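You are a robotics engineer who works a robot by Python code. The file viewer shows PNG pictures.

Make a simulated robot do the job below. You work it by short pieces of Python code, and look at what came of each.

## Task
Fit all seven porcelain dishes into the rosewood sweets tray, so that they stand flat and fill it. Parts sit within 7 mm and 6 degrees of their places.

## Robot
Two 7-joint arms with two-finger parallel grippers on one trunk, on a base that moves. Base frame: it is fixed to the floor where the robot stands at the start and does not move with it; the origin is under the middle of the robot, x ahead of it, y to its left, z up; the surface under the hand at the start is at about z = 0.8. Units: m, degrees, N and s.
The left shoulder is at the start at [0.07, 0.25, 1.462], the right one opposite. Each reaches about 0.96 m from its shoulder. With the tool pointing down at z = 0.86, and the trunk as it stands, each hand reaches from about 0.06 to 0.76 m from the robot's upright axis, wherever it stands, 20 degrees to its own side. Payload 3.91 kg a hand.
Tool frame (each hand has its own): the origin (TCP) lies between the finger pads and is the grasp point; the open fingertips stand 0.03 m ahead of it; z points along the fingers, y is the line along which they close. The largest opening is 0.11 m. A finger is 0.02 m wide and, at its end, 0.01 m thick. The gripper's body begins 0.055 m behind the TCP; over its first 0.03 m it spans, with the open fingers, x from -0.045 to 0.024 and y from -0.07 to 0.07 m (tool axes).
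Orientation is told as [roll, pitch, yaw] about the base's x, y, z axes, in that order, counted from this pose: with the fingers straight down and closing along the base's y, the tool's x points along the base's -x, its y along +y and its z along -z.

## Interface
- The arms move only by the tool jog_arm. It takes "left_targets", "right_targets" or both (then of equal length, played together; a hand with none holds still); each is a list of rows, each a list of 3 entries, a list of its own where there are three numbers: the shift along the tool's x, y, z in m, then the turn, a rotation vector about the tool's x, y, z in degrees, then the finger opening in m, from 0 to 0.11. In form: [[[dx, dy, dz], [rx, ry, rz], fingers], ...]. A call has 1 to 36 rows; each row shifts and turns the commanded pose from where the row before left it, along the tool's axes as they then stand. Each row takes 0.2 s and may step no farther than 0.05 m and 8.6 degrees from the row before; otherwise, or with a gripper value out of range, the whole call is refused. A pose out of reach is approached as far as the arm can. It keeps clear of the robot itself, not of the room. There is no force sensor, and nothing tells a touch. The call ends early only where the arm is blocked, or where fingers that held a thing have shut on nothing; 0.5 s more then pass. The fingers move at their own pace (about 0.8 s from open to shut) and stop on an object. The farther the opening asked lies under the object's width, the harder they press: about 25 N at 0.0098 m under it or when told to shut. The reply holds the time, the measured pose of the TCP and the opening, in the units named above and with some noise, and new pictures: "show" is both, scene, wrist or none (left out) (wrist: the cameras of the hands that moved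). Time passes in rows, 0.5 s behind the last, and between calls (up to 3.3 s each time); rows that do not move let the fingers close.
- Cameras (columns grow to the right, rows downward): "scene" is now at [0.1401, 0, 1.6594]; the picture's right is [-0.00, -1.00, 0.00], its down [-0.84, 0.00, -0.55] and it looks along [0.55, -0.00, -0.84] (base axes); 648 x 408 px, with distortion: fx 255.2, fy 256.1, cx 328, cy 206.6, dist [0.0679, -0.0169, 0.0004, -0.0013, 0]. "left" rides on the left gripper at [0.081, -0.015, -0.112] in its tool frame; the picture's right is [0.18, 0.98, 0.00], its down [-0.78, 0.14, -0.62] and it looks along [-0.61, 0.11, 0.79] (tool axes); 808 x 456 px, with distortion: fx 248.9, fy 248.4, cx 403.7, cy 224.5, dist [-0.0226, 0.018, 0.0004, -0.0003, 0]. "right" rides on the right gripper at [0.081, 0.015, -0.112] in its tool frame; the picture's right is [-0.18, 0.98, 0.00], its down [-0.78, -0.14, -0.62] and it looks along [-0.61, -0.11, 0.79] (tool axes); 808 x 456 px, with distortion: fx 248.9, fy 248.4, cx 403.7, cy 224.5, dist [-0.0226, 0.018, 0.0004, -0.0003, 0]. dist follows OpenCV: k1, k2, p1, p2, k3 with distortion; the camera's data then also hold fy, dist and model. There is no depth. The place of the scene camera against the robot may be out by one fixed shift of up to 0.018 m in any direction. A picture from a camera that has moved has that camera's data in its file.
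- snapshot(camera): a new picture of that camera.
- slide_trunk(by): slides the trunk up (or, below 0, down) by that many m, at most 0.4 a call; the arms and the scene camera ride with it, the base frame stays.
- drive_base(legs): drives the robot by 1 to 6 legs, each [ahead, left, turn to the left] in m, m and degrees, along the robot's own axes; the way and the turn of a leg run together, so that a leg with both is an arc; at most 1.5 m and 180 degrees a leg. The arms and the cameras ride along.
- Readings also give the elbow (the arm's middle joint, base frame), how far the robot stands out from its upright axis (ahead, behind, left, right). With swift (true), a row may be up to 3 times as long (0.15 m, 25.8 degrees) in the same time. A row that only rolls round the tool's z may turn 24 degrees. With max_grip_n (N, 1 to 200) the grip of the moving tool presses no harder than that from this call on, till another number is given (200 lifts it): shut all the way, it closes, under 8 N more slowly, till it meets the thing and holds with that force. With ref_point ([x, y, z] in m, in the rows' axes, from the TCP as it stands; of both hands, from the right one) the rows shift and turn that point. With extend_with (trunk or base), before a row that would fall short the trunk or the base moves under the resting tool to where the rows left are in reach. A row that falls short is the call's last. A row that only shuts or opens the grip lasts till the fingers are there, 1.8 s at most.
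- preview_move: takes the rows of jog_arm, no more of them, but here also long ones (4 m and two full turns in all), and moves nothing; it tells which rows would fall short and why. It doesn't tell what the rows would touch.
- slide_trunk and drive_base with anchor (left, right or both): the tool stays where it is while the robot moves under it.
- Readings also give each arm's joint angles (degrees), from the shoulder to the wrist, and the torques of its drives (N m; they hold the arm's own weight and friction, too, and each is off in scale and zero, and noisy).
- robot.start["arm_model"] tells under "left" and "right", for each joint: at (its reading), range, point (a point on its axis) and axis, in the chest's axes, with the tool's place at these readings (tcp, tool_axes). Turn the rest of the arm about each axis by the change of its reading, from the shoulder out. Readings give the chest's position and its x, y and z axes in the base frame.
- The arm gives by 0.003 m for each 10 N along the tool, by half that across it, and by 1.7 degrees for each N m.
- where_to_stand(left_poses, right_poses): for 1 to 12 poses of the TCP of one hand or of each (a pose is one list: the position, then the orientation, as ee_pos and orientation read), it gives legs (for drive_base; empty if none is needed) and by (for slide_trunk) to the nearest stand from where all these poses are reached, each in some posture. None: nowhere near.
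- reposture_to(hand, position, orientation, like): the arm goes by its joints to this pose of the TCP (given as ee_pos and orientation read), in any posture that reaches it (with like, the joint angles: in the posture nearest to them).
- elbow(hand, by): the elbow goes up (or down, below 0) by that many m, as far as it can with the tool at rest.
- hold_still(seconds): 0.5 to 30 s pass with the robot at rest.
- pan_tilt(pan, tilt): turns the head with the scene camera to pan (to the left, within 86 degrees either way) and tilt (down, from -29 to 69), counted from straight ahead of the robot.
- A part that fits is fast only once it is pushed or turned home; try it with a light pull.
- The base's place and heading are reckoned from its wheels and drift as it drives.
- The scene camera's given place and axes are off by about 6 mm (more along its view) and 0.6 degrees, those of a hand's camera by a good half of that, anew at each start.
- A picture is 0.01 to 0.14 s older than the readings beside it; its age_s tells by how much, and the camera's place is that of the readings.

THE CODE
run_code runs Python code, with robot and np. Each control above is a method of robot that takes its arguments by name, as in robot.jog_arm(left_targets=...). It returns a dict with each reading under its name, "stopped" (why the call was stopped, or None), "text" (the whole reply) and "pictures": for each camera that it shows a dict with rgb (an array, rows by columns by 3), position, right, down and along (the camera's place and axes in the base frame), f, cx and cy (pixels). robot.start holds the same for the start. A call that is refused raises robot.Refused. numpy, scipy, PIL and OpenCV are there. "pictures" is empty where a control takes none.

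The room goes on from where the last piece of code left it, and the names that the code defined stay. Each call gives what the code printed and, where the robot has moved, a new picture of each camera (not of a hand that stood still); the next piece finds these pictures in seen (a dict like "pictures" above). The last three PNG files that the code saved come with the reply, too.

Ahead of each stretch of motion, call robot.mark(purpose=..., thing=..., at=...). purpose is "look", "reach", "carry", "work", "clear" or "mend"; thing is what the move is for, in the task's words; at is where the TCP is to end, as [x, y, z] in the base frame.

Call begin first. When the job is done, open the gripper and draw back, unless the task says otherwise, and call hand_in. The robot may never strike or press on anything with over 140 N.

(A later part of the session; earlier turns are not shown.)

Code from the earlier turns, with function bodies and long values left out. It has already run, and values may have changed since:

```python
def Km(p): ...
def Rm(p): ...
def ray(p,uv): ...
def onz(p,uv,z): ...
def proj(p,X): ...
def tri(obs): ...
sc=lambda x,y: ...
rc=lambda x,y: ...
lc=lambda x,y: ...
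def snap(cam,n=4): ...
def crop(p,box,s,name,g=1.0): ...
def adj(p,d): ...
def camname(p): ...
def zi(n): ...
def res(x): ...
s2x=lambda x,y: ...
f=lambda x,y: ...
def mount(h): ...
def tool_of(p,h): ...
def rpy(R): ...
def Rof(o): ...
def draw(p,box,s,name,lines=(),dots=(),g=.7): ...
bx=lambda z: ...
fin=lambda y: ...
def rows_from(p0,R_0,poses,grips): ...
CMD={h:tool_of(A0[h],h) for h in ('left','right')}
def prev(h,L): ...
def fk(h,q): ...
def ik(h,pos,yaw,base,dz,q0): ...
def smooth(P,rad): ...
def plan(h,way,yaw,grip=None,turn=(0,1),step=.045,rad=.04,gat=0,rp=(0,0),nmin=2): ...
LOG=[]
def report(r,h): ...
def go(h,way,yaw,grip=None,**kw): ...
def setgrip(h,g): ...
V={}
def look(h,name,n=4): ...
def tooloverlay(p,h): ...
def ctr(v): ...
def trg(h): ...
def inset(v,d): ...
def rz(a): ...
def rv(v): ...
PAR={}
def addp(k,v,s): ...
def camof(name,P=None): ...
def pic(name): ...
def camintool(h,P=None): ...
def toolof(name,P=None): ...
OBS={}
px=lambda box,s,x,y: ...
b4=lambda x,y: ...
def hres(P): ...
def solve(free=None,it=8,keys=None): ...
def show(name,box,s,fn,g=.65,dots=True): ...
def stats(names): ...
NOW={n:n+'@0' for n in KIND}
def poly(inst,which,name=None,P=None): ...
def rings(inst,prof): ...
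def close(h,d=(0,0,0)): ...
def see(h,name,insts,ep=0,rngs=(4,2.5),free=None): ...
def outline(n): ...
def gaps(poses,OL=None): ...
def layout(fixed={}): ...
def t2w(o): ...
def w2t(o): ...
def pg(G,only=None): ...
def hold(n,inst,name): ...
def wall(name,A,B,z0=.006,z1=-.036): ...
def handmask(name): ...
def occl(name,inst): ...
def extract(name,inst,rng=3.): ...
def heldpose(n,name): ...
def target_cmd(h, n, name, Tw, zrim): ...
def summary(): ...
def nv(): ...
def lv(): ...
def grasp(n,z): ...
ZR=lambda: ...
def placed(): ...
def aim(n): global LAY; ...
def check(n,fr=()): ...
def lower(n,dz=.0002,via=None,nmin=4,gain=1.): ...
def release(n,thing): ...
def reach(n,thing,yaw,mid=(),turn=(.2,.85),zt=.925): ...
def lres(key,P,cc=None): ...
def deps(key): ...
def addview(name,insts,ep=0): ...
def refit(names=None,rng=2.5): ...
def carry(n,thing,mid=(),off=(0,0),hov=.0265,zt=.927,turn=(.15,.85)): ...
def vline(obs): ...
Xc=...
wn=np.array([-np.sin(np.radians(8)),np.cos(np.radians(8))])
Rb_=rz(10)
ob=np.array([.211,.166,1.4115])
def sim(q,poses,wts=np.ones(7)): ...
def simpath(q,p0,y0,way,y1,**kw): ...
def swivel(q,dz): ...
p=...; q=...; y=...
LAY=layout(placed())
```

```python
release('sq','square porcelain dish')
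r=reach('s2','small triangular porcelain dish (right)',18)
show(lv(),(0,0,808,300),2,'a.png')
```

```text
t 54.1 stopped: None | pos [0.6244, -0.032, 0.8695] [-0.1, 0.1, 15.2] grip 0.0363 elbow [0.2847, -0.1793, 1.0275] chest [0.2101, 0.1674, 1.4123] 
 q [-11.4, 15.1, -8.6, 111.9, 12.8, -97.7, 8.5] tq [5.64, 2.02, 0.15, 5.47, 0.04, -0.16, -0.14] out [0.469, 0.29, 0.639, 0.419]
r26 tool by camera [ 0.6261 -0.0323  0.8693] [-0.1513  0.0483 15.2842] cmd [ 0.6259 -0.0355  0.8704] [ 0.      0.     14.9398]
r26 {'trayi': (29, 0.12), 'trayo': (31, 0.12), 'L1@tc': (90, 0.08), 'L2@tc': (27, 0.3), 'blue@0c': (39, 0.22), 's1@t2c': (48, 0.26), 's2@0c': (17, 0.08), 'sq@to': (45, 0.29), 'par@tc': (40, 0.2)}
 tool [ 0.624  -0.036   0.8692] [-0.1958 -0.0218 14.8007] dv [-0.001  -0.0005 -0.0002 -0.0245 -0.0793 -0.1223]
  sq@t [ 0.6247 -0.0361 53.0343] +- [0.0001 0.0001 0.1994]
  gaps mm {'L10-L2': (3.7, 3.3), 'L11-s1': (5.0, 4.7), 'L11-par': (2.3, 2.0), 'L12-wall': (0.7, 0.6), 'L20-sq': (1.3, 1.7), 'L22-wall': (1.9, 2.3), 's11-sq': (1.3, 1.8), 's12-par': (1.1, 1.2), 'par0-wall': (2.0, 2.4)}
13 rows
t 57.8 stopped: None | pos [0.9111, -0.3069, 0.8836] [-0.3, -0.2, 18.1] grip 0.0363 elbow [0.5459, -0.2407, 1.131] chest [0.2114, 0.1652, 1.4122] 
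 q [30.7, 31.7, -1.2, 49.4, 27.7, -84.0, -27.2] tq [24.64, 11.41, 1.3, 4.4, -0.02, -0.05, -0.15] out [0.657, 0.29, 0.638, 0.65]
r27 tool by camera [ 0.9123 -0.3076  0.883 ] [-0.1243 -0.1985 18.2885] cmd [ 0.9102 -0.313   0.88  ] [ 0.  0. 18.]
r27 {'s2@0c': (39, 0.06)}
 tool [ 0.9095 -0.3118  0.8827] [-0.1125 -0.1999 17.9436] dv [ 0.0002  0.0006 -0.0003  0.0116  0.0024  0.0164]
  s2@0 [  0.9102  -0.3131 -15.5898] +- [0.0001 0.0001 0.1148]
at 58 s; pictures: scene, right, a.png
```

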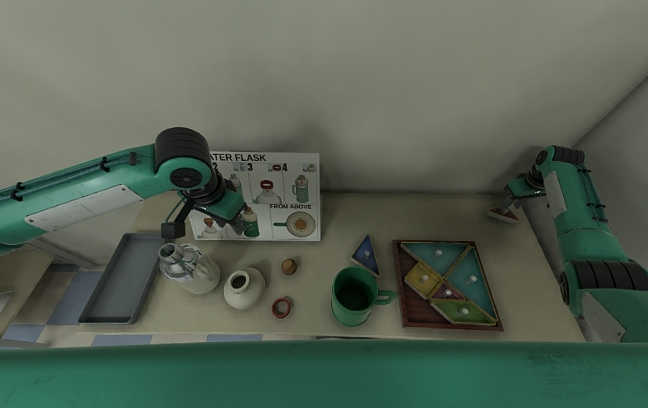

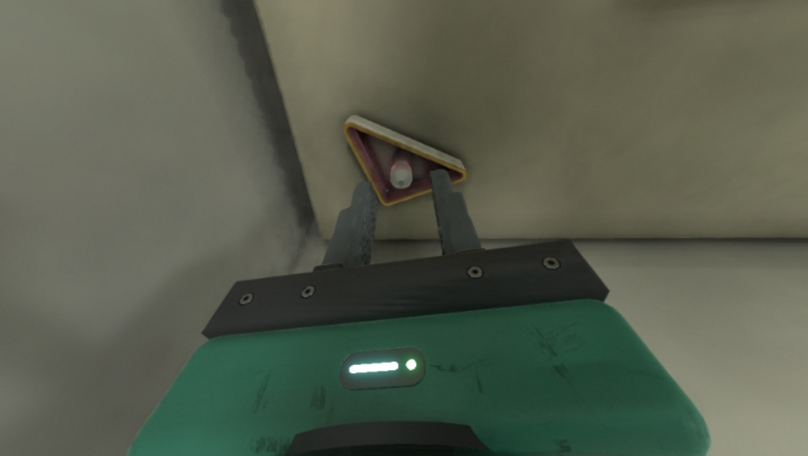

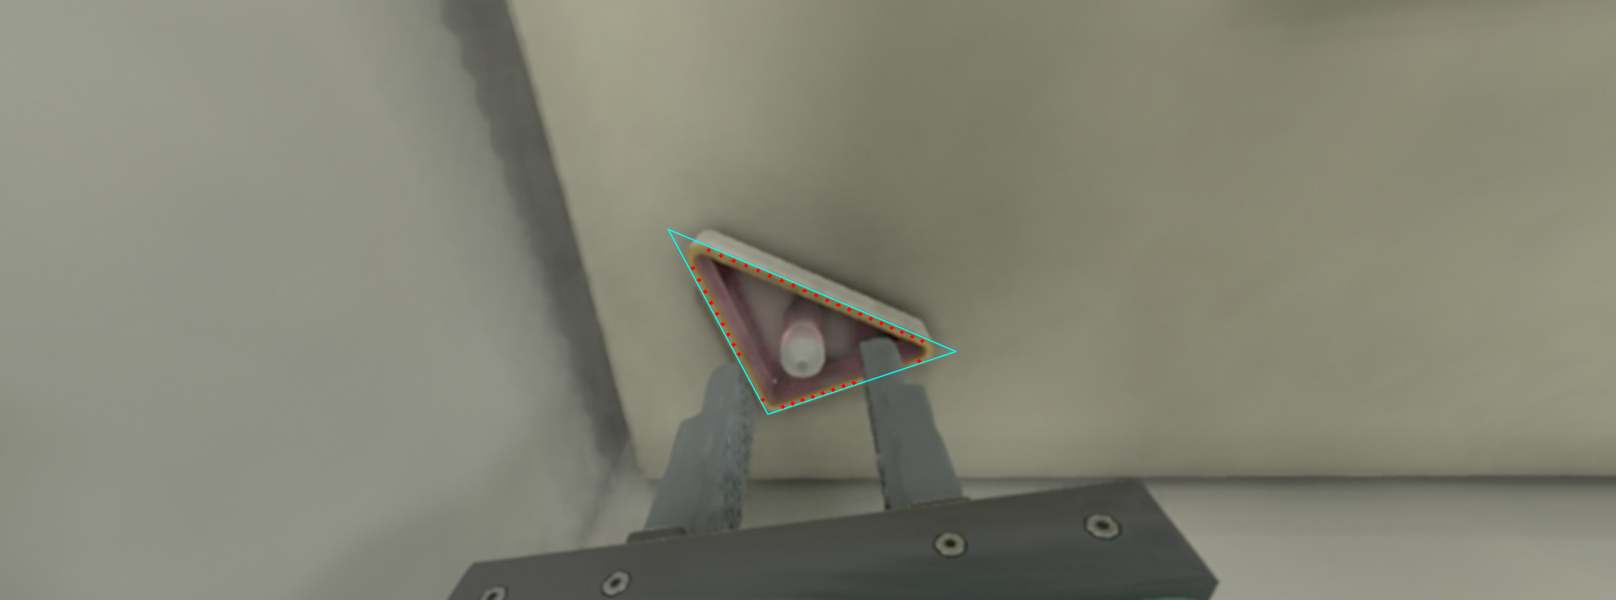

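```python
grasp('s2',.8562)
assert .011<LOG[-1]['right_grip_width']<.018
r=carry('s2','small triangular porcelain dish (right)',off=(.0007,0),hov=.027,zt=.932,turn=(.2,.85))
pg(gaps(LAY),'s2')
show(lv(),(0,0,808,300),2,'a.png')
```

```text
t 59.3 stopped: None | pos [0.9126, -0.3083, 0.8562] [-0.1, -0.1, 18.2] grip 0.0139 elbow [0.5561, -0.232, 1.1318] chest [0.2115, 0.1652, 1.4122] 
 q [32.5, 30.7, -2.0, 42.6, 27.1, -79.3, -29.1] tq [24.25, 11.22, 0.62, 4.65, 0.06, -0.08, -0.08] out [0.659, 0.29, 0.638, 0.652]
r28 tool by camera [ 0.9126 -0.3089  0.8537] [-0.1795 -0.0488 18.3056] cmd [ 0.9107 -0.3138  0.8546] [ 0.  0. 18.]
r28 {'s2@1c': (32, 0.12)}
 tool [ 0.9097 -0.3137  0.854 ] [-0.1794 -0.0531 17.9444] dv [ 0.      0.      0.0003  0.0015 -0.0041  0.0001]
  s2@1 [  0.9094  -0.3139 -15.7384] +- [0.001  0.001  0.2403]
held [ -0.0004   0.     -33.6828  -0.0313   0.1794   0.0531]
15 rows
t 63.4 stopped: None | pos [0.6774, 0.0132, 0.8949] [0.0, -0.2, -47.7] grip 0.0139 elbow [0.3162, -0.0428, 1.0142] chest [0.2106, 0.1675, 1.4112] 
 q [-2.9, -3.9, 0.7, 107.7, -4.1, -104.4, 56.0] tq [10.27, -2.44, -2.27, 6.12, 0.07, -0.14, -0.15] out [0.496, 0.29, 0.64, 0.312]
r29 tool by camera [0.6791 0.0145 0.8962] [  0.1082  -0.2064 -47.6155] cmd [0.6767 0.0117 0.896 ] [  0.       0.     -48.1212]
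r29 {'trayi': (68, 0.13), 'trayo': (58, 0.08), 'L1@tc': (29, 0.12), 'L2@tc': (12, 0.16), 'blue@0c': (33, 0.18), 's1@t2c': (22, 0.43), 's2@hc': (32, 0.13), 'sq@to': (37, 0.63), 'par@tc': (45, 0.32)}
 tool [0.6777 0.0111 0.8963] [  0.0191  -0.1779 -48.0303] dv [-0.0002  0.0001  0.0001 -0.039   0.0851 -0.0538]
  s2@h [ -0.0003  -0.0002 -33.5578  -0.0313   0.1693   0.11  ] +- [0.0002 0.0002 0.2676 0.0003 0.296  0.453 ]
 off its place: mm [ 1.5031 -0.9246] deg 0.2162755979549047 tilt [0.1945 0.0475] above floor mm 27.28814449133732
  gaps mm {'L20-s2': (1.2, 1.1), 'sq1-s2': (3.4, 3.0), 's22-wall': (3.4, 3.7)}
  gaps mm {'L20-s2': (2.8, 2.9), 'sq1-s2': (2.9, 2.7), 's22-wall': (2.6, 2.6)}
at 63 s; pictures: scene, right, a.png
```

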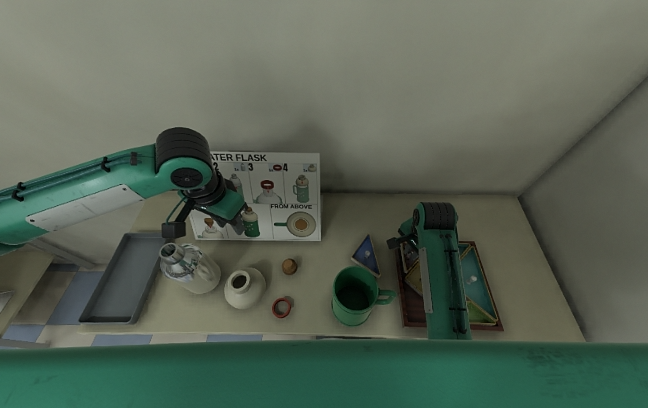

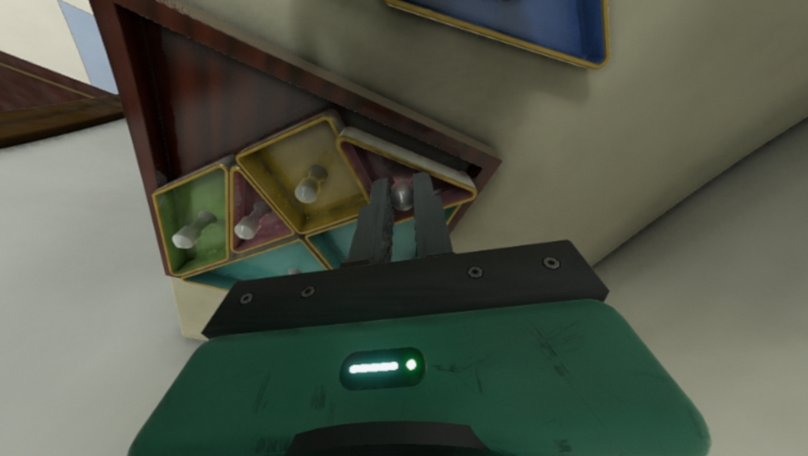

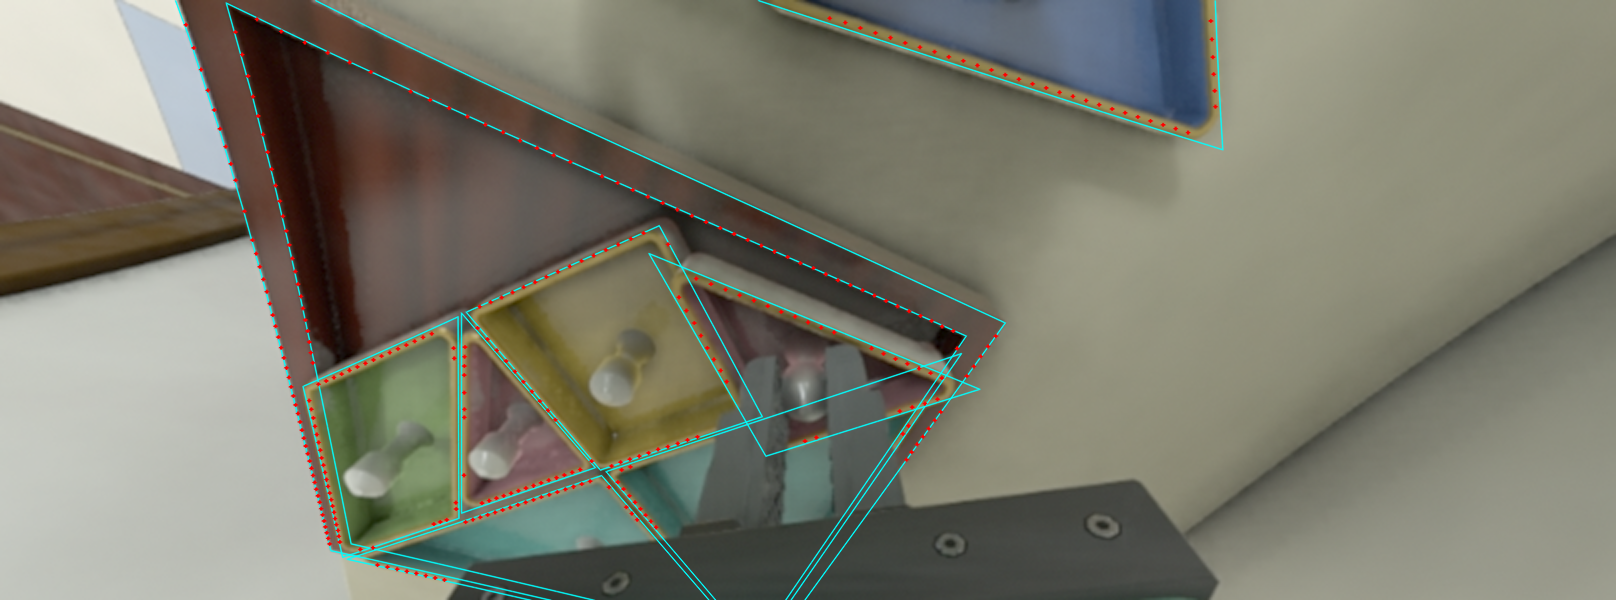

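```python
r=lower('s2',dz=.0006,gain=.85,via=(0,0,.024),nmin=5)
check('s2')
show(lv(),(200,50,600,280),4,'a.png',dots=False)
```

```text
dish now [0.6775 0.0111 0.865 ] [  0.1945   0.0475 -81.5878] shift mm [ -1.5186   0.7403 -26.6891] turn [-0.0751  0.1856 -0.2162]
5 rows
t 64.7 stopped: None | pos [0.6765, 0.0163, 0.8705] [0.0, -0.2, -48.2] grip 0.0139 elbow [0.3104, -0.0392, 1.0115] chest [0.2089, 0.1685, 1.4125] 
 q [-3.7, -4.2, 0.8, 104.3, -4.3, -100.3, 56.6] tq [7.97, -2.04, -2.31, 4.27, 0.15, -0.04, -0.15] out [0.494, 0.29, 0.64, 0.312]
r30 tool by camera [0.6766 0.0159 0.8695] [ -0.009   -0.2003 -48.0863] cmd [0.6755 0.0123 0.8693] [  0.       0.     -48.3375]
r30 {'trayi': (53, 0.09), 'trayo': (60, 0.1), 'L1@tc': (20, 0.19), 'L2@tc': (21, 0.31), 'blue@0c': (34, 0.15), 's1@t2c': (26, 0.39), 's2@hc': (32, 0.24), 'sq@to': (40, 0.89), 'par@tc': (44, 0.39)}
 tool [0.6753 0.0131 0.8699] [ -0.0763  -0.1585 -48.5589] dv [-0.0001  0.0007  0.0004 -0.0138  0.078  -0.1116]
  s2@h [ -0.0003  -0.0001 -33.5498  -0.0314   0.1545   0.2254] +- [0.0002 0.0002 0.2136 0.0003 0.2927 0.4249]
 off its place: mm [-0.5832  1.39  ] deg -0.30464051652177204 tilt [0.0283 0.099 ] above floor mm 0.7990516692324423
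  gaps mm {'L20-s2': (3.9, 4.4), 'sq1-s2': (3.4, 3.5), 's22-wall': (1.5, 1.0)}
at 65 s; pictures: scene, right, a.png
```

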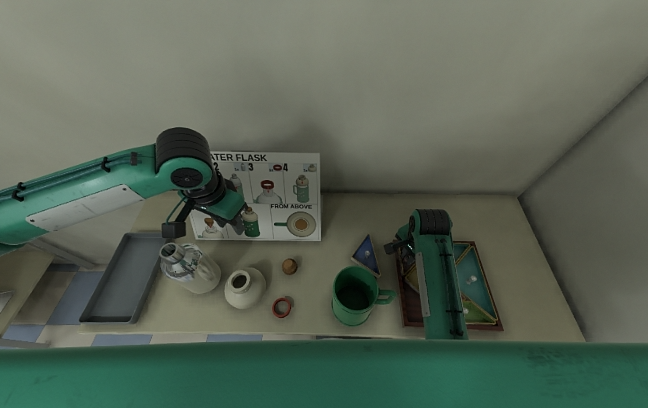

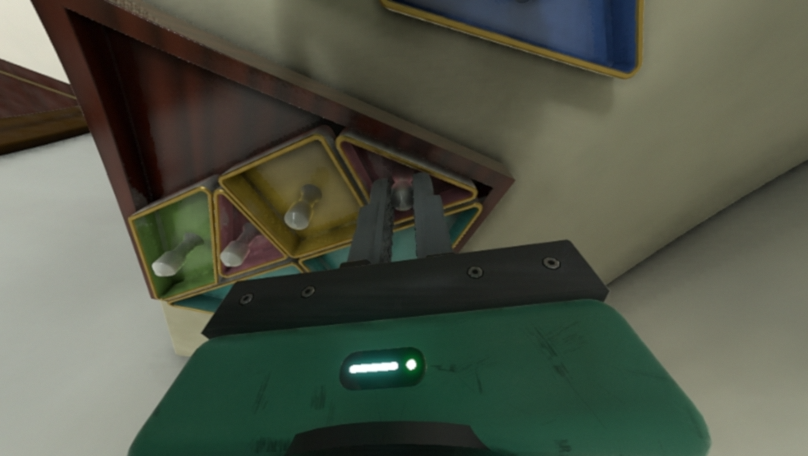

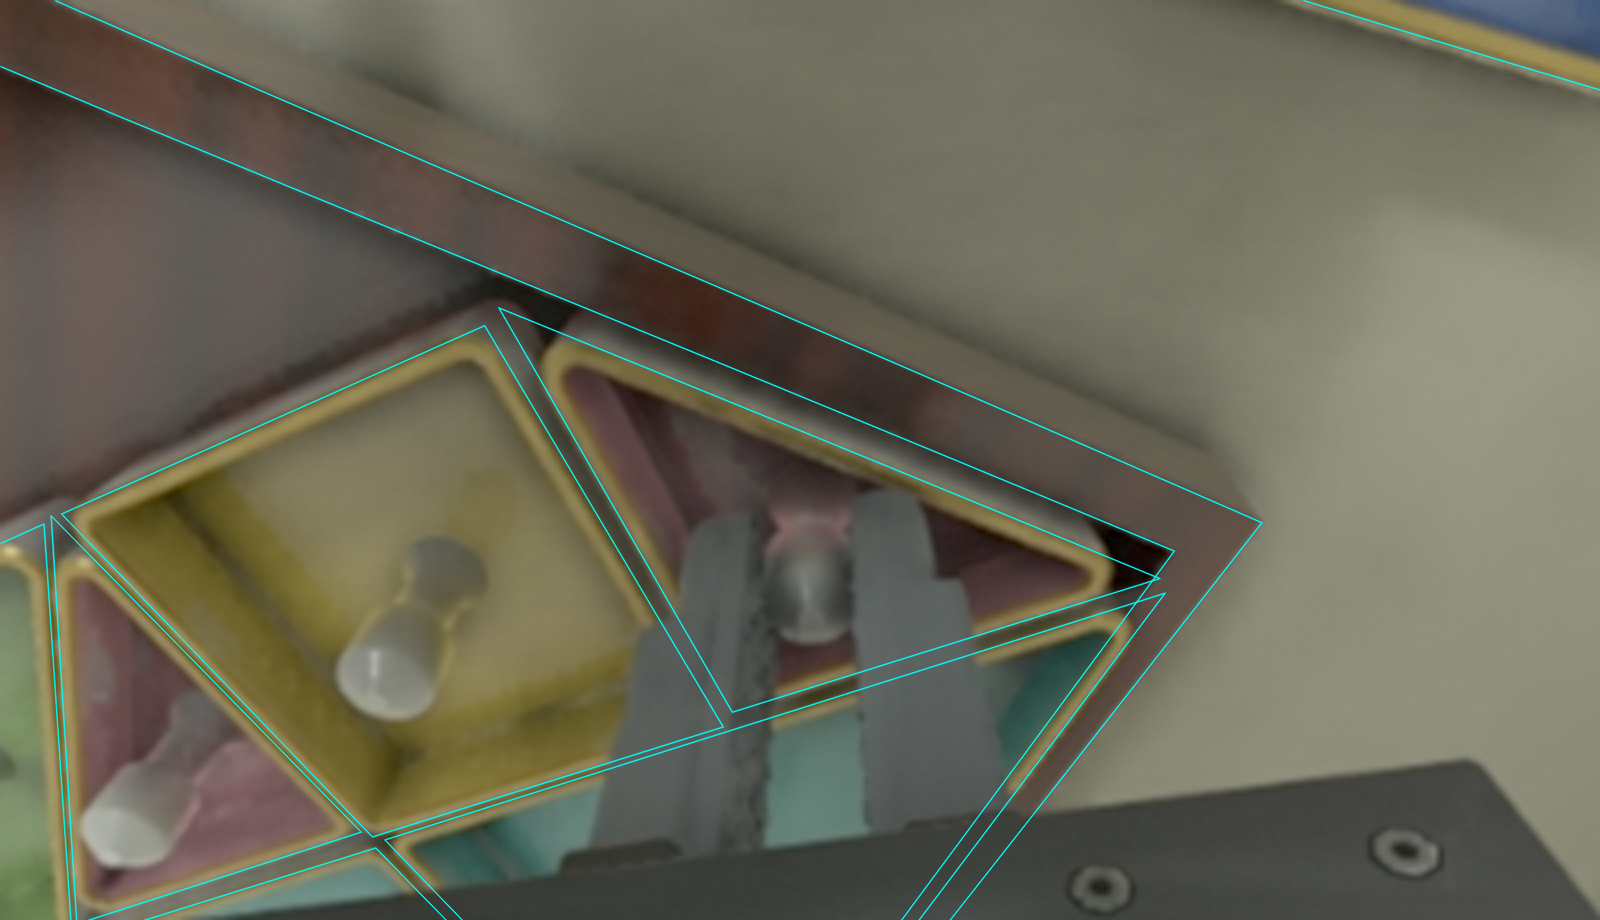

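```python
release('s2','small triangular porcelain dish (right)')
print('handle tip',tri([(pic('r24'),np.array([621,47])),(pic('r25'),np.array([655,45])),(pic('s4'),np.array([395.5,294.5])),(pic('s0'),sc(494,566)[1])]))
def clear(q,p0,y0,way,y1,**kw):
    sv=CMD['right'];CMD['right']=(np.array(p0),Rof([0,0,y0]));poses,_=plan('right',way,y1,**kw);CMD['right']=sv
    a=np.linspace(0,2*np.pi,40);Mg=np.r_[np.c_[.523+.057*np.cos(a),.164+.057*np.sin(a),a*0+.982],[[.522,y,.965] for y in (.05,.07,.09)]]
    for ps in poses:
        q,E=sim(q,[ps]);Pj=fk('right',q)[2]@Rb_.T+ob;seg=np.linspace(Pj[3],Pj[5],30)
        cam=ps[0]+ps[1]@[.085,.015,-.122]
        print(ps[0].round(3),round(rpy(ps[1])[2]),'elbow',E[0].round(2),'forearm',np.linalg.norm(seg[:,None]-Mg,axis=2).min().round(3),'cam',np.linalg.norm(cam-Mg,axis=1).min().round(3),'wall',((E[0,:2]-Xc)@wn).round(2))
    return q
p0=CMD['right'][0]
q=clear(LOG[-1]['right_joint angles'],p0,-48,[[p0[0],p0[1],.93],[.677,.132,.93],[.677,.132,.854]],55,turn=(.18,.72),rad=.03)
q=clear(q,[.677,.132,.854],55,[[.677,.132,.932],[.64,-.015,.932],[.545,-.026,.932],[.545,-.026,.868]],90,turn=(.15,.7),rad=.03)
```

```text
t 65.3 stopped: None | pos [0.6747, 0.0166, 0.8684] [0.0, -0.2, -48.2] grip 0.0357 elbow [0.3097, -0.0384, 1.0117] chest [0.2094, 0.1684, 1.4123] 
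 q [-3.8, -4.2, 0.9, 104.2, -4.3, -100.1, 56.6] tq [7.65, -2.29, -2.48, 4.79, 0.03, 0.26, -0.17] out [0.494, 0.29, 0.64, 0.312]
r31 tool by camera [0.6764 0.0162 0.8688] [ -0.0813  -0.1131 -48.1076] cmd [0.6755 0.0123 0.8693] [  0.       0.     -48.3375]
r31 {'trayi': (52, 0.11), 'trayo': (54, 0.08), 'L1@tc': (19, 0.2), 'L2@tc': (12, 0.25), 'blue@0c': (34, 0.14), 's1@t2c': (28, 0.34), 's2@tc': (27, 0.08), 'sq@to': (33, 0.86), 'par@tc': (44, 0.4)}
 tool [0.6752 0.013  0.8685] [ -0.1166  -0.0652 -48.5506] dv [-0.0001  0.0002 -0.0002  0.0122  0.0583 -0.0818]
  s2@t [  0.6756   0.0131 -82.0315] +- [0.0002 0.0002 0.286 ]
  gaps mm {'L10-L2': (3.7, 3.3), 'L11-s1': (5.0, 4.7), 'L11-par': (2.3, 2.0), 'L12-wall': (0.7, 0.6), 'L20-s2': (3.6, 4.0), 'L20-sq': (1.3, 1.7), 'L22-wall': (1.9, 2.3), 's11-sq': (1.3, 1.8), 's12-par': (1.1, 1.2), 's20-sq': (3.8, 3.7), 's22-wall': (1.5, 1.1), 'par0-wall': (2.0, 2.4)}
handle tip (array([0.5493, 0.0511, 0.8792]), [array([ 4. , 29.4]), array([12.7, 33.3]), array([0.6, 2. ]), array([3.1, 4.6])])
[0.675 0.012 0.891] -48 elbow [ 0.31 -0.04  1.01] forearm 0.107 cam 0.082 wall 0.44
[0.675 0.015 0.916] -44 elbow [ 0.32 -0.05  1.01] forearm 0.118 cam 0.091 wall 0.43
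[0.676 0.021 0.924] -36 elbow [ 0.32 -0.06  1.01] forearm 0.122 cam 0.092 wall 0.42
[0.676 0.03  0.928] -28 elbow [ 0.33 -0.07  1.01] forearm 0.124 cam 0.091 wall 0.41
[0.676 0.039 0.93 ] -20 elbow [ 0.34 -0.07  1.01] forearm 0.124 cam 0.09 wall 0.4
[0.676 0.049 0.93 ] -12 elbow [ 0.34 -0.08  1.01] forearm 0.123 cam 0.088 wall 0.39
[0.676 0.058 0.93 ] -5 elbow [ 0.35 -0.09  1.01] forearm 0.123 cam 0.087 wall 0.38
[0.676 0.068 0.93 ] 3 elbow [ 0.36 -0.1   1.01] forearm 0.123 cam 0.088 wall 0.38
[0.676 0.077 0.93 ] 11 elbow [ 0.37 -0.1   1.02] forearm 0.122 cam 0.088 wall 0.37
[0.676 0.087 0.93 ] 19 elbow [ 0.38 -0.11  1.02] forearm 0.122 cam 0.09 wall 0.36
[0.677 0.097 0.93 ] 27 elbow [ 0.38 -0.12  1.02] forearm 0.122 cam 0.092 wall 0.35
[0.677 0.106 0.93 ] 35 elbow [ 0.4  -0.12  1.02] forearm 0.122 cam 0.094 wall 0.35
[0.677 0.116 0.928] 43 elbow [ 0.4  -0.12  1.03] forearm 0.122 cam 0.096 wall 0.34
[0.677 0.124 0.923] 50 elbow [ 0.41 -0.13  1.03] forearm 0.121 cam 0.097 wall 0.34
[0.677 0.132 0.901] 55 elbow [ 0.42 -0.13  1.03] forearm 0.11 cam 0.085 wall 0.34
[0.677 0.132 0.869] 55 elbow [ 0.41 -0.13  1.03] forearm 0.094 cam 0.075 wall 0.34
[0.677 0.132 0.854] 55 elbow [ 0.41 -0.13  1.03] forearm 0.086 cam 0.075 wall 0.34
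[0.677 0.132 0.875] 55 elbow [ 0.41 -0.13  1.03] forearm 0.097 cam 0.076 wall 0.34
[0.676 0.13  0.916] 57 elbow [ 0.42 -0.13  1.03] forearm 0.119 cam 0.096 wall 0.33
[0.668 0.095 0.932] 64 elbow [ 0.42 -0.17  1.04] forearm 0.144 cam 0.132 wall 0.3
[0.658 0.055 0.932] 71 elbow [ 0.41 -0.21  1.05] forearm 0.166 cam 0.148 wall 0.26
[0.647 0.014 0.932] 79 elbow [ 0.39 -0.26  1.07] forearm 0.187 cam 0.174 wall 0.22
[ 0.621 -0.016  0.932] 86 elbow [ 0.37 -0.29  1.09] forearm 0.195 cam 0.191 wall 0.18
[ 0.58  -0.022  0.932] 90 elbow [ 0.35 -0.32  1.1 ] forearm 0.183 cam 0.185 wall 0.16
[ 0.546 -0.026  0.914] 90 elbow [ 0.32 -0.33  1.1 ] forearm 0.162 cam 0.176 wall 0.16
[ 0.545 -0.026  0.883] 90 elbow [ 0.32 -0.32  1.1 ] forearm 0.135 cam 0.166 wall 0.16
[ 0.545 -0.026  0.868] 90 elbow [ 0.31 -0.32  1.1 ] forearm 0.124 cam 0.163 wall 0.16
at 65 s; pictures: scene, right
```

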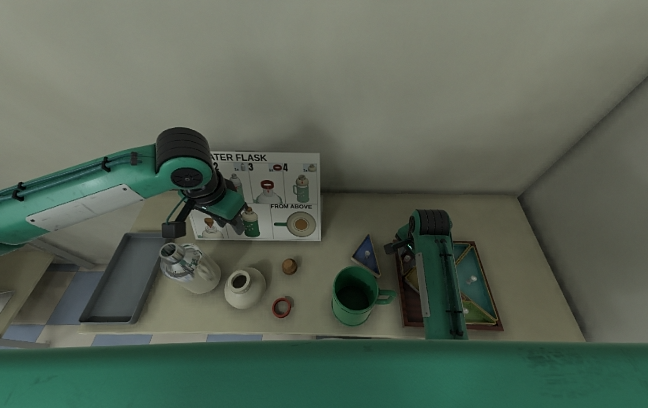

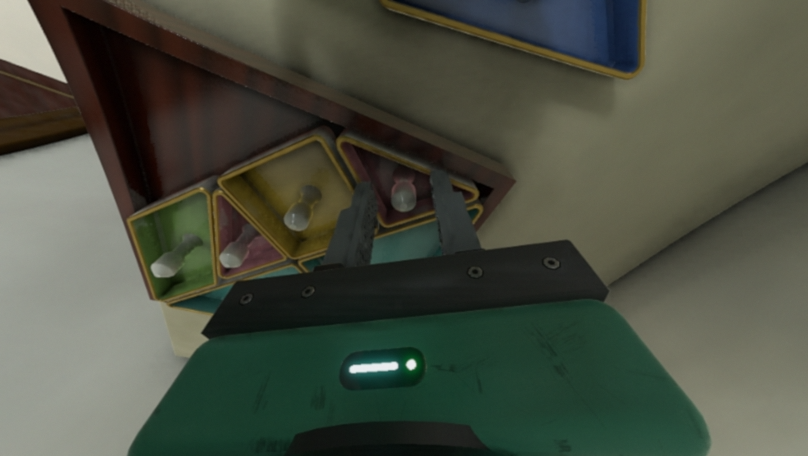

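```python
Hh,rr=vline([(pic('r24'),[630,47]),(pic('r25'),[665,45]),(pic('s4'),[394.5,294.5]),(pic('s0'),sc(488,590)[1])]);print('handle bar xy',Hh,rr)
r=reach('blue','medium triangular porcelain dish',55,turn=(.2,.85),zt=.932)
show(lv(),(0,0,808,300),2,'a.png')
```

```text
handle bar xy [0.5402 0.0638] [ 0.0004  0.0002  0.0008 -0.0006]
16 rows
t 68.9 stopped: None | pos [0.6754, 0.1364, 0.8781] [-0.2, 0.2, 55.2] grip 0.0358 elbow [0.4157, -0.1274, 1.0247] chest [0.2102, 0.1693, 1.4103] 
 q [9.7, 12.6, -34.7, 99.0, 15.9, -99.6, -8.6] tq [14.04, -1.95, 0.55, 5.25, -0.07, -0.1, -0.15] out [0.512, 0.29, 0.64, 0.401]
r32 tool by camera [0.6765 0.1356 0.8775] [-0.1562  0.1796 55.1831] cmd [0.677  0.1318 0.88  ] [ 0.  0. 55.]
r32 {'trayi': (9, 0.62), 'trayo': (22, 0.04), 'L2@tc': (26, 0.06), 'blue@0c': (48, 0.08), 's2@tc': (25, 0.06)}
 tool [0.676  0.1325 0.8779] [-0.1371  0.1794 54.7812] dv [-0.0003  0.0003  0.0004  0.011   0.0155 -0.0408]
  blue@0 [  0.6769   0.1318 108.2058] +- [0.    0.    0.027]
at 69 s; pictures: scene, right, a.png
```

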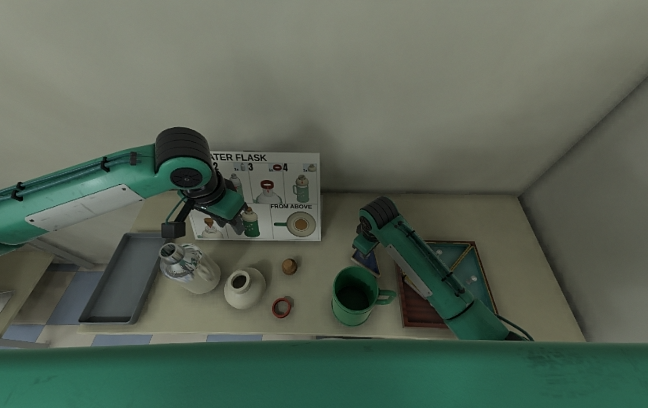

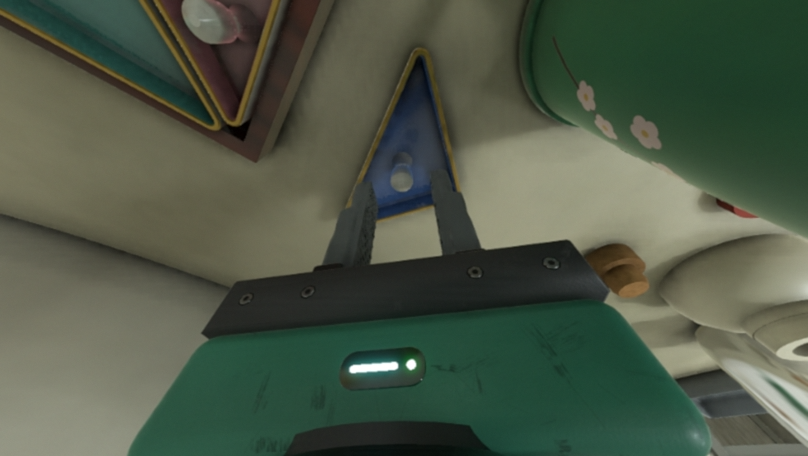

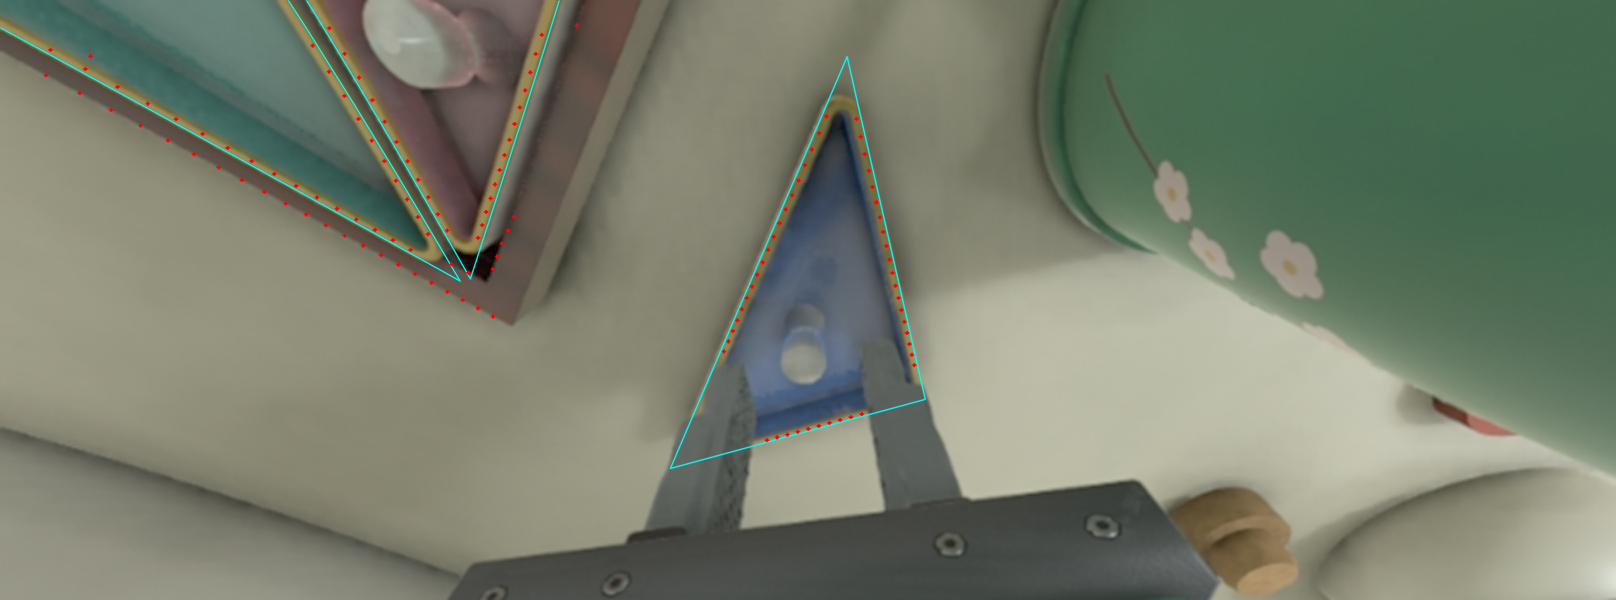

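```python
grasp('blue',.8555)
assert .011<LOG[-1]['right_grip_width']<.018
r=carry('blue','medium triangular porcelain dish',mid=[[.65,-.02,.934]],off=(.001,0),hov=.0285,zt=.934,turn=(.15,.7))
pg(gaps(LAY),'blue')
show(lv(),(0,0,808,300),2,'a.png')
```

```text
t 70.4 stopped: None | pos [0.677, 0.1341, 0.857] [-0.4, 0.0, 55.2] grip 0.0143 elbow [0.4113, -0.1299, 1.027] chest [0.2101, 0.1692, 1.4103] 
 q [9.3, 12.7, -35.1, 96.0, 15.3, -96.0, -9.1] tq [14.3, -1.39, 0.5, 5.41, 0.08, -0.06, -0.14] out [0.513, 0.29, 0.64, 0.403]
r33 tool by camera [0.6781 0.1333 0.8559] [-0.4288  0.0158 55.2012] cmd [0.6774 0.1314 0.8568] [ 0.  0. 55.]
r33 {'trayi': (8, 0.96), 'trayo': (19, 0.06), 'L2@tc': (23, 0.05), 'blue@1c': (56, 0.05), 's2@tc': (24, 0.13)}
 tool [0.6774 0.1307 0.8553] [-0.4248  0.0139 54.8487] dv [-0.0004  0.0007 -0.0005  0.0038  0.0021  0.0087]
  blue@1 [  0.6778   0.1307 108.201 ] +- [0.0004 0.0002 0.1172]
held [ 0.0003 -0.0001 53.3523 -0.0326  0.4248 -0.0139]
11 rows
t 73.6 stopped: None | pos [0.5471, -0.0269, 0.8962] [-0.2, 0.1, 89.9] grip 0.0143 elbow [0.3277, -0.3266, 1.1059] chest [0.2096, 0.1672, 1.4124] 
 q [-10.7, 41.3, -33.0, 124.3, 26.0, -89.6, -34.4] tq [4.69, 6.51, 1.46, 5.12, -0.01, -0.22, -0.08] out [0.469, 0.29, 0.639, 0.59]
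r34 tool by camera [ 0.5486 -0.026   0.8961] [-0.2582  0.1193 89.9709] cmd [ 0.5469 -0.0266  0.8988] [ 0.      0.     89.8859]
r34 {'trayo': (53, 0.12), 'L1@tc': (26, 0.47), 'L2@tc': (83, 0.06), 'blue@hc': (56, 0.09), 's1@t2c': (40, 0.33), 's2@tc': (42, 0.23), 'sq@to': (45, 0.78), 'par@tc': (15, 0.11)}
 tool [ 0.5461 -0.03    0.8965] [-0.1918  0.0705 89.6685] dv [-0.0012 -0.0016  0.0004  0.0487  0.0664  0.0588]
  blue@h [ 0.0003 -0.     53.2872 -0.0326  0.3916  0.0404] +- [0.0001 0.0001 0.1047 0.0003 0.2877 0.4227]
 off its place: mm [-0.2479 -3.3174] deg -0.28281448996077074 tilt [ 0.2084 -0.0938] above floor mm 26.228572680696892
  gaps mm {'sq2-blue': (0.3, 0.4), 'par3-blue': (0.7, 1.2), 'blue0-wall': (6.2, 5.7), 'blue1-wall': (2.5, 2.0)}
  gaps mm {'sq2-blue': (2.8, 2.5), 'par3-blue': (2.9, 3.0), 'blue0-wall': (2.5, 2.6), 'blue1-wall': (2.5, 2.6)}
at 74 s; pictures: scene, right, a.png
```

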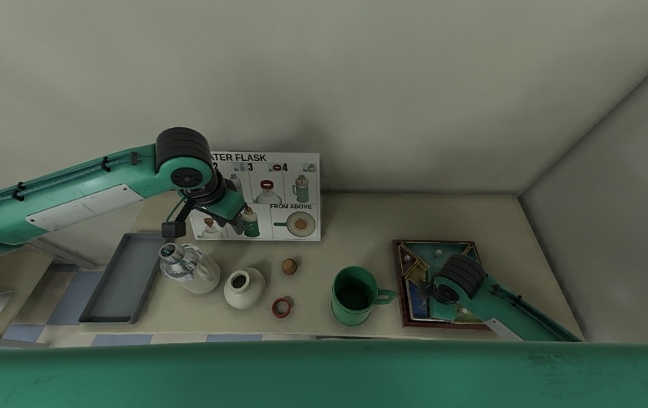

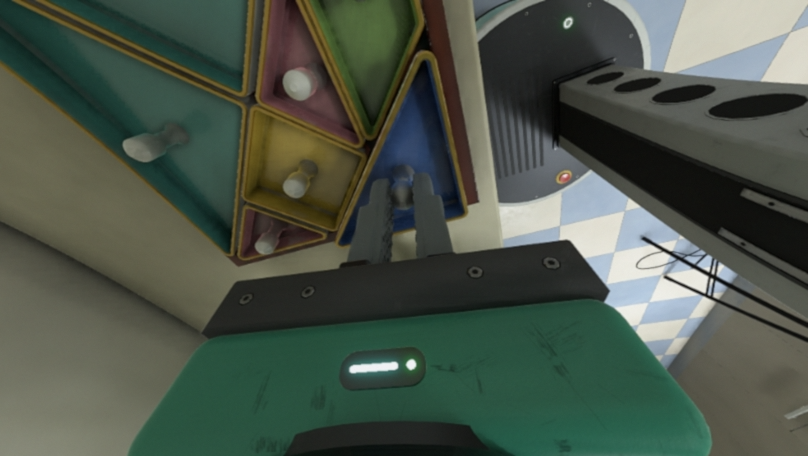

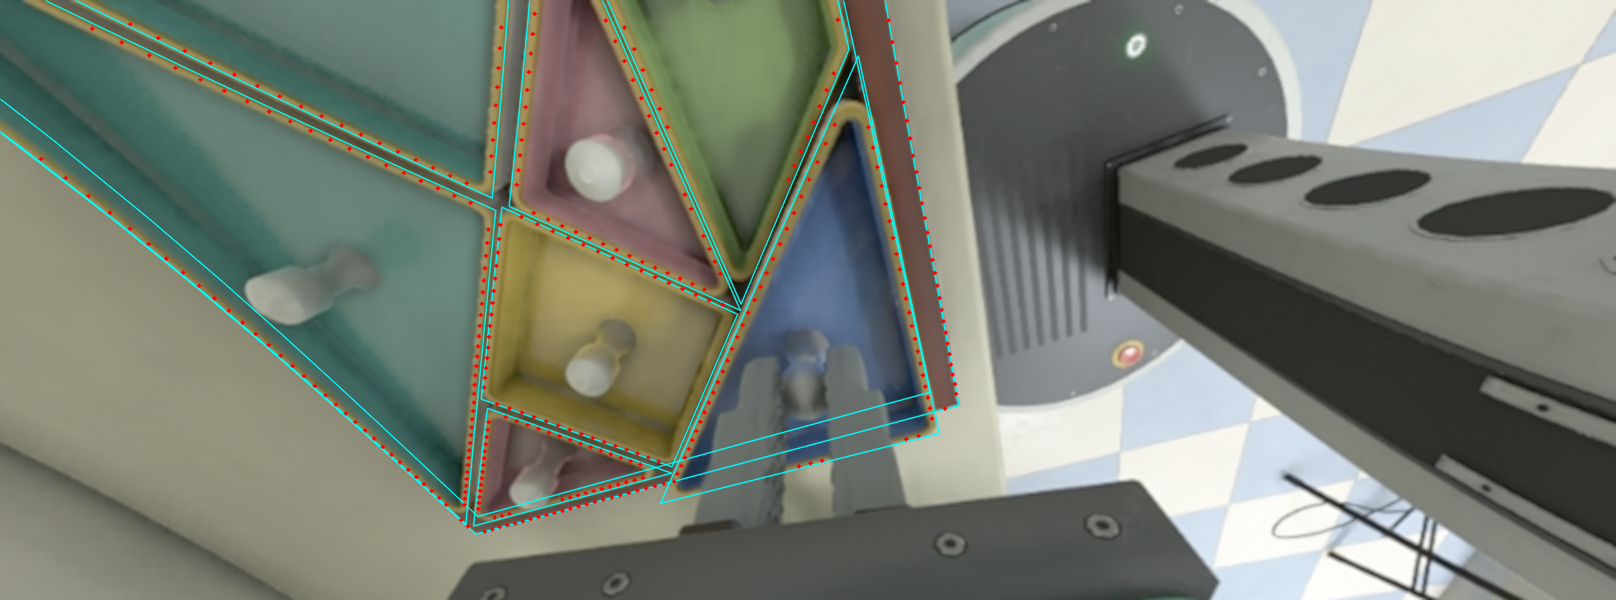

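```python
for i in V[lv()]['insts']: extract(lv(),i,2.5)
solve(free=['v'+lv(),'sq@t','par@t','s1@t2','s2@t','blue@h','vr29','vr30','vr31'],it=4);stats([lv()]);LAY=layout(placed());pg(gaps(LAY))
r=lower('blue',dz=.016,gain=.85,via=(0,0,.009),nmin=3)
check('blue')
```

```text
r34 {'trayo': (53, 0.1), 'L1@tc': (26, 0.43), 'L2@tc': (83, 0.07), 'blue@hc': (56, 0.09), 's1@t2c': (40, 0.26), 's2@tc': (42, 0.18), 'sq@to': (45, 0.96), 'par@tc': (13, 0.08)}
  gaps mm {'L10-L2': (3.7, 3.3), 'L11-s1': (5.1, 4.8), 'L11-par': (2.3, 2.1), 'L12-wall': (0.7, 0.6), 'L20-s2': (3.5, 3.9), 'L20-sq': (1.2, 1.5), 'L22-wall': (1.9, 2.3), 's11-sq': (1.0, 1.4), 's12-par': (1.0, 1.3), 's20-sq': (4.1, 4.0), 's22-wall': (1.5, 1.2), 'sq2-blue': (2.8, 2.7), 'par3-blue': (2.9, 3.0), 'par0-wall': (2.0, 2.1), 'blue0-wall': (2.6, 2.6), 'blue1-wall': (2.6, 2.6)}
 dish now [ 0.5462 -0.0298  0.8639] [  0.1898  -0.083  142.958 ] shift mm [ -0.2221   3.2323 -10.1799] turn [ 0.1019 -0.1804  0.2645]
3 rows
t 74.5 stopped: None | pos [0.5473, -0.0207, 0.8881] [-0.2, 0.2, 90.4] grip 0.0143 elbow [0.3312, -0.3206, 1.0999] chest [0.2096, 0.1672, 1.4124] 
 q [-10.1, 40.4, -34.0, 122.9, 25.2, -89.1, -34.9] tq [3.6, 7.12, 1.77, 5.33, 0.08, 0.01, -0.14] out [0.469, 0.29, 0.639, 0.584]
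r35 tool by camera [ 0.5481 -0.0212  0.8879] [-0.2144  0.1299 90.4772] cmd [ 0.5468 -0.0239  0.8886] [ 0.      0.     90.1506]
r35 {'trayi': (12, 1.32), 'trayo': (53, 0.07), 'L1@tc': (22, 0.55), 'L2@tc': (77, 0.08), 'blue@hc': (56, 0.1), 's1@t2c': (38, 0.33), 's2@tc': (43, 0.21), 'sq@to': (60, 0.63), 'par@tc': (23, 0.05)}
 tool [ 0.5462 -0.0246  0.888 ] [-0.1662  0.0867 90.1681] dv [-0.0006 -0.0009  0.0001  0.0428  0.0486  0.0521]
  blue@h [ 0.0002 -0.0001 53.2558 -0.0326  0.3734  0.0181] +- [0.0001 0.0001 0.0764 0.0003 0.2779 0.3952]
 off its place: mm [0.6031 2.0499] deg 0.20089101443022628 tilt [ 0.208  -0.1034] above floor mm 17.766690477445945
  gaps mm {'sq2-blue': (4.1, 3.7), 'par3-blue': (3.9, 3.8), 'blue0-wall': (0.3, 0.7), 'blue1-wall': (3.1, 3.5)}
at 75 s; pictures: scene, right
```

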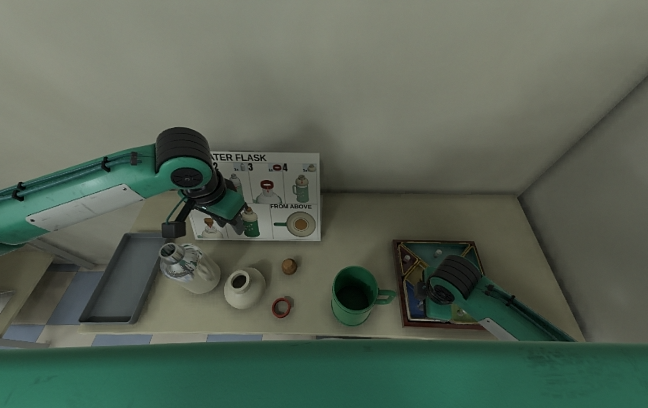

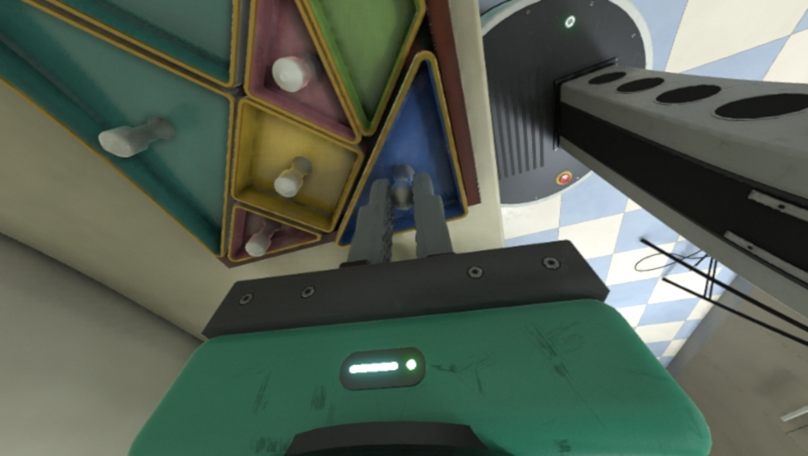

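```python
r=lower('blue',dz=.0006,gain=.9,via=(0,0,.0158),nmin=5)
check('blue')
show(lv(),(200,20,600,280),4,'a.png',dots=False)
```

```text
dish now [ 0.5464 -0.0244  0.8555] [  0.208   -0.1034 143.4235] shift mm [ -0.4228  -2.174  -17.1679] turn [ 0.1051 -0.2071 -0.2011]
5 rows
t 75.7 stopped: None | pos [0.5487, -0.0241, 0.8721] [-0.2, 0.2, 90.4] grip 0.0143 elbow [0.3273, -0.3204, 1.0999] chest [0.2096, 0.1672, 1.4124] 
 q [-10.3, 40.1, -34.5, 120.4, 24.6, -86.6, -35.6] tq [3.2, 6.08, 1.27, 4.88, -0.04, 0.0, -0.17] out [0.469, 0.29, 0.639, 0.583]
r36 tool by camera [ 0.5489 -0.0238  0.8714] [-0.2184  0.0093 90.3855] cmd [ 0.5464 -0.0258  0.8714] [ 0.      0.     89.9497]
r36 {'trayi': (22, 1.25), 'trayo': (57, 0.12), 'L1@tc': (22, 0.54), 'L2@tc': (74, 0.11), 'blue@hc': (56, 0.12), 's1@t2c': (38, 0.33), 's2@tc': (41, 0.28), 'sq@to': (60, 0.62), 'par@tc': (25, 0.16)}
 tool [ 0.5474 -0.0269  0.8715] [-0.1356  0.0423 90.1697] dv [ 0.0001 -0.0006  0.0001 -0.0336  0.0826  0.1454]
  blue@h [ 0.0004 -0.     53.2879 -0.0326  0.3413  0.1453] +- [0.0001 0.0001 0.0656 0.0002 0.2693 0.3805]
 off its place: mm [ 1.3882 -0.2668] deg 0.23463693478799996 tilt [ 0.2733 -0.0528] above floor mm 1.176437781848727
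  gaps mm {'sq2-blue': (2.0, 1.5), 'par3-blue': (1.7, 1.5), 'blue0-wall': (2.6, 3.1), 'blue1-wall': (3.9, 4.3)}
at 76 s; pictures: scene, right, a.png
```

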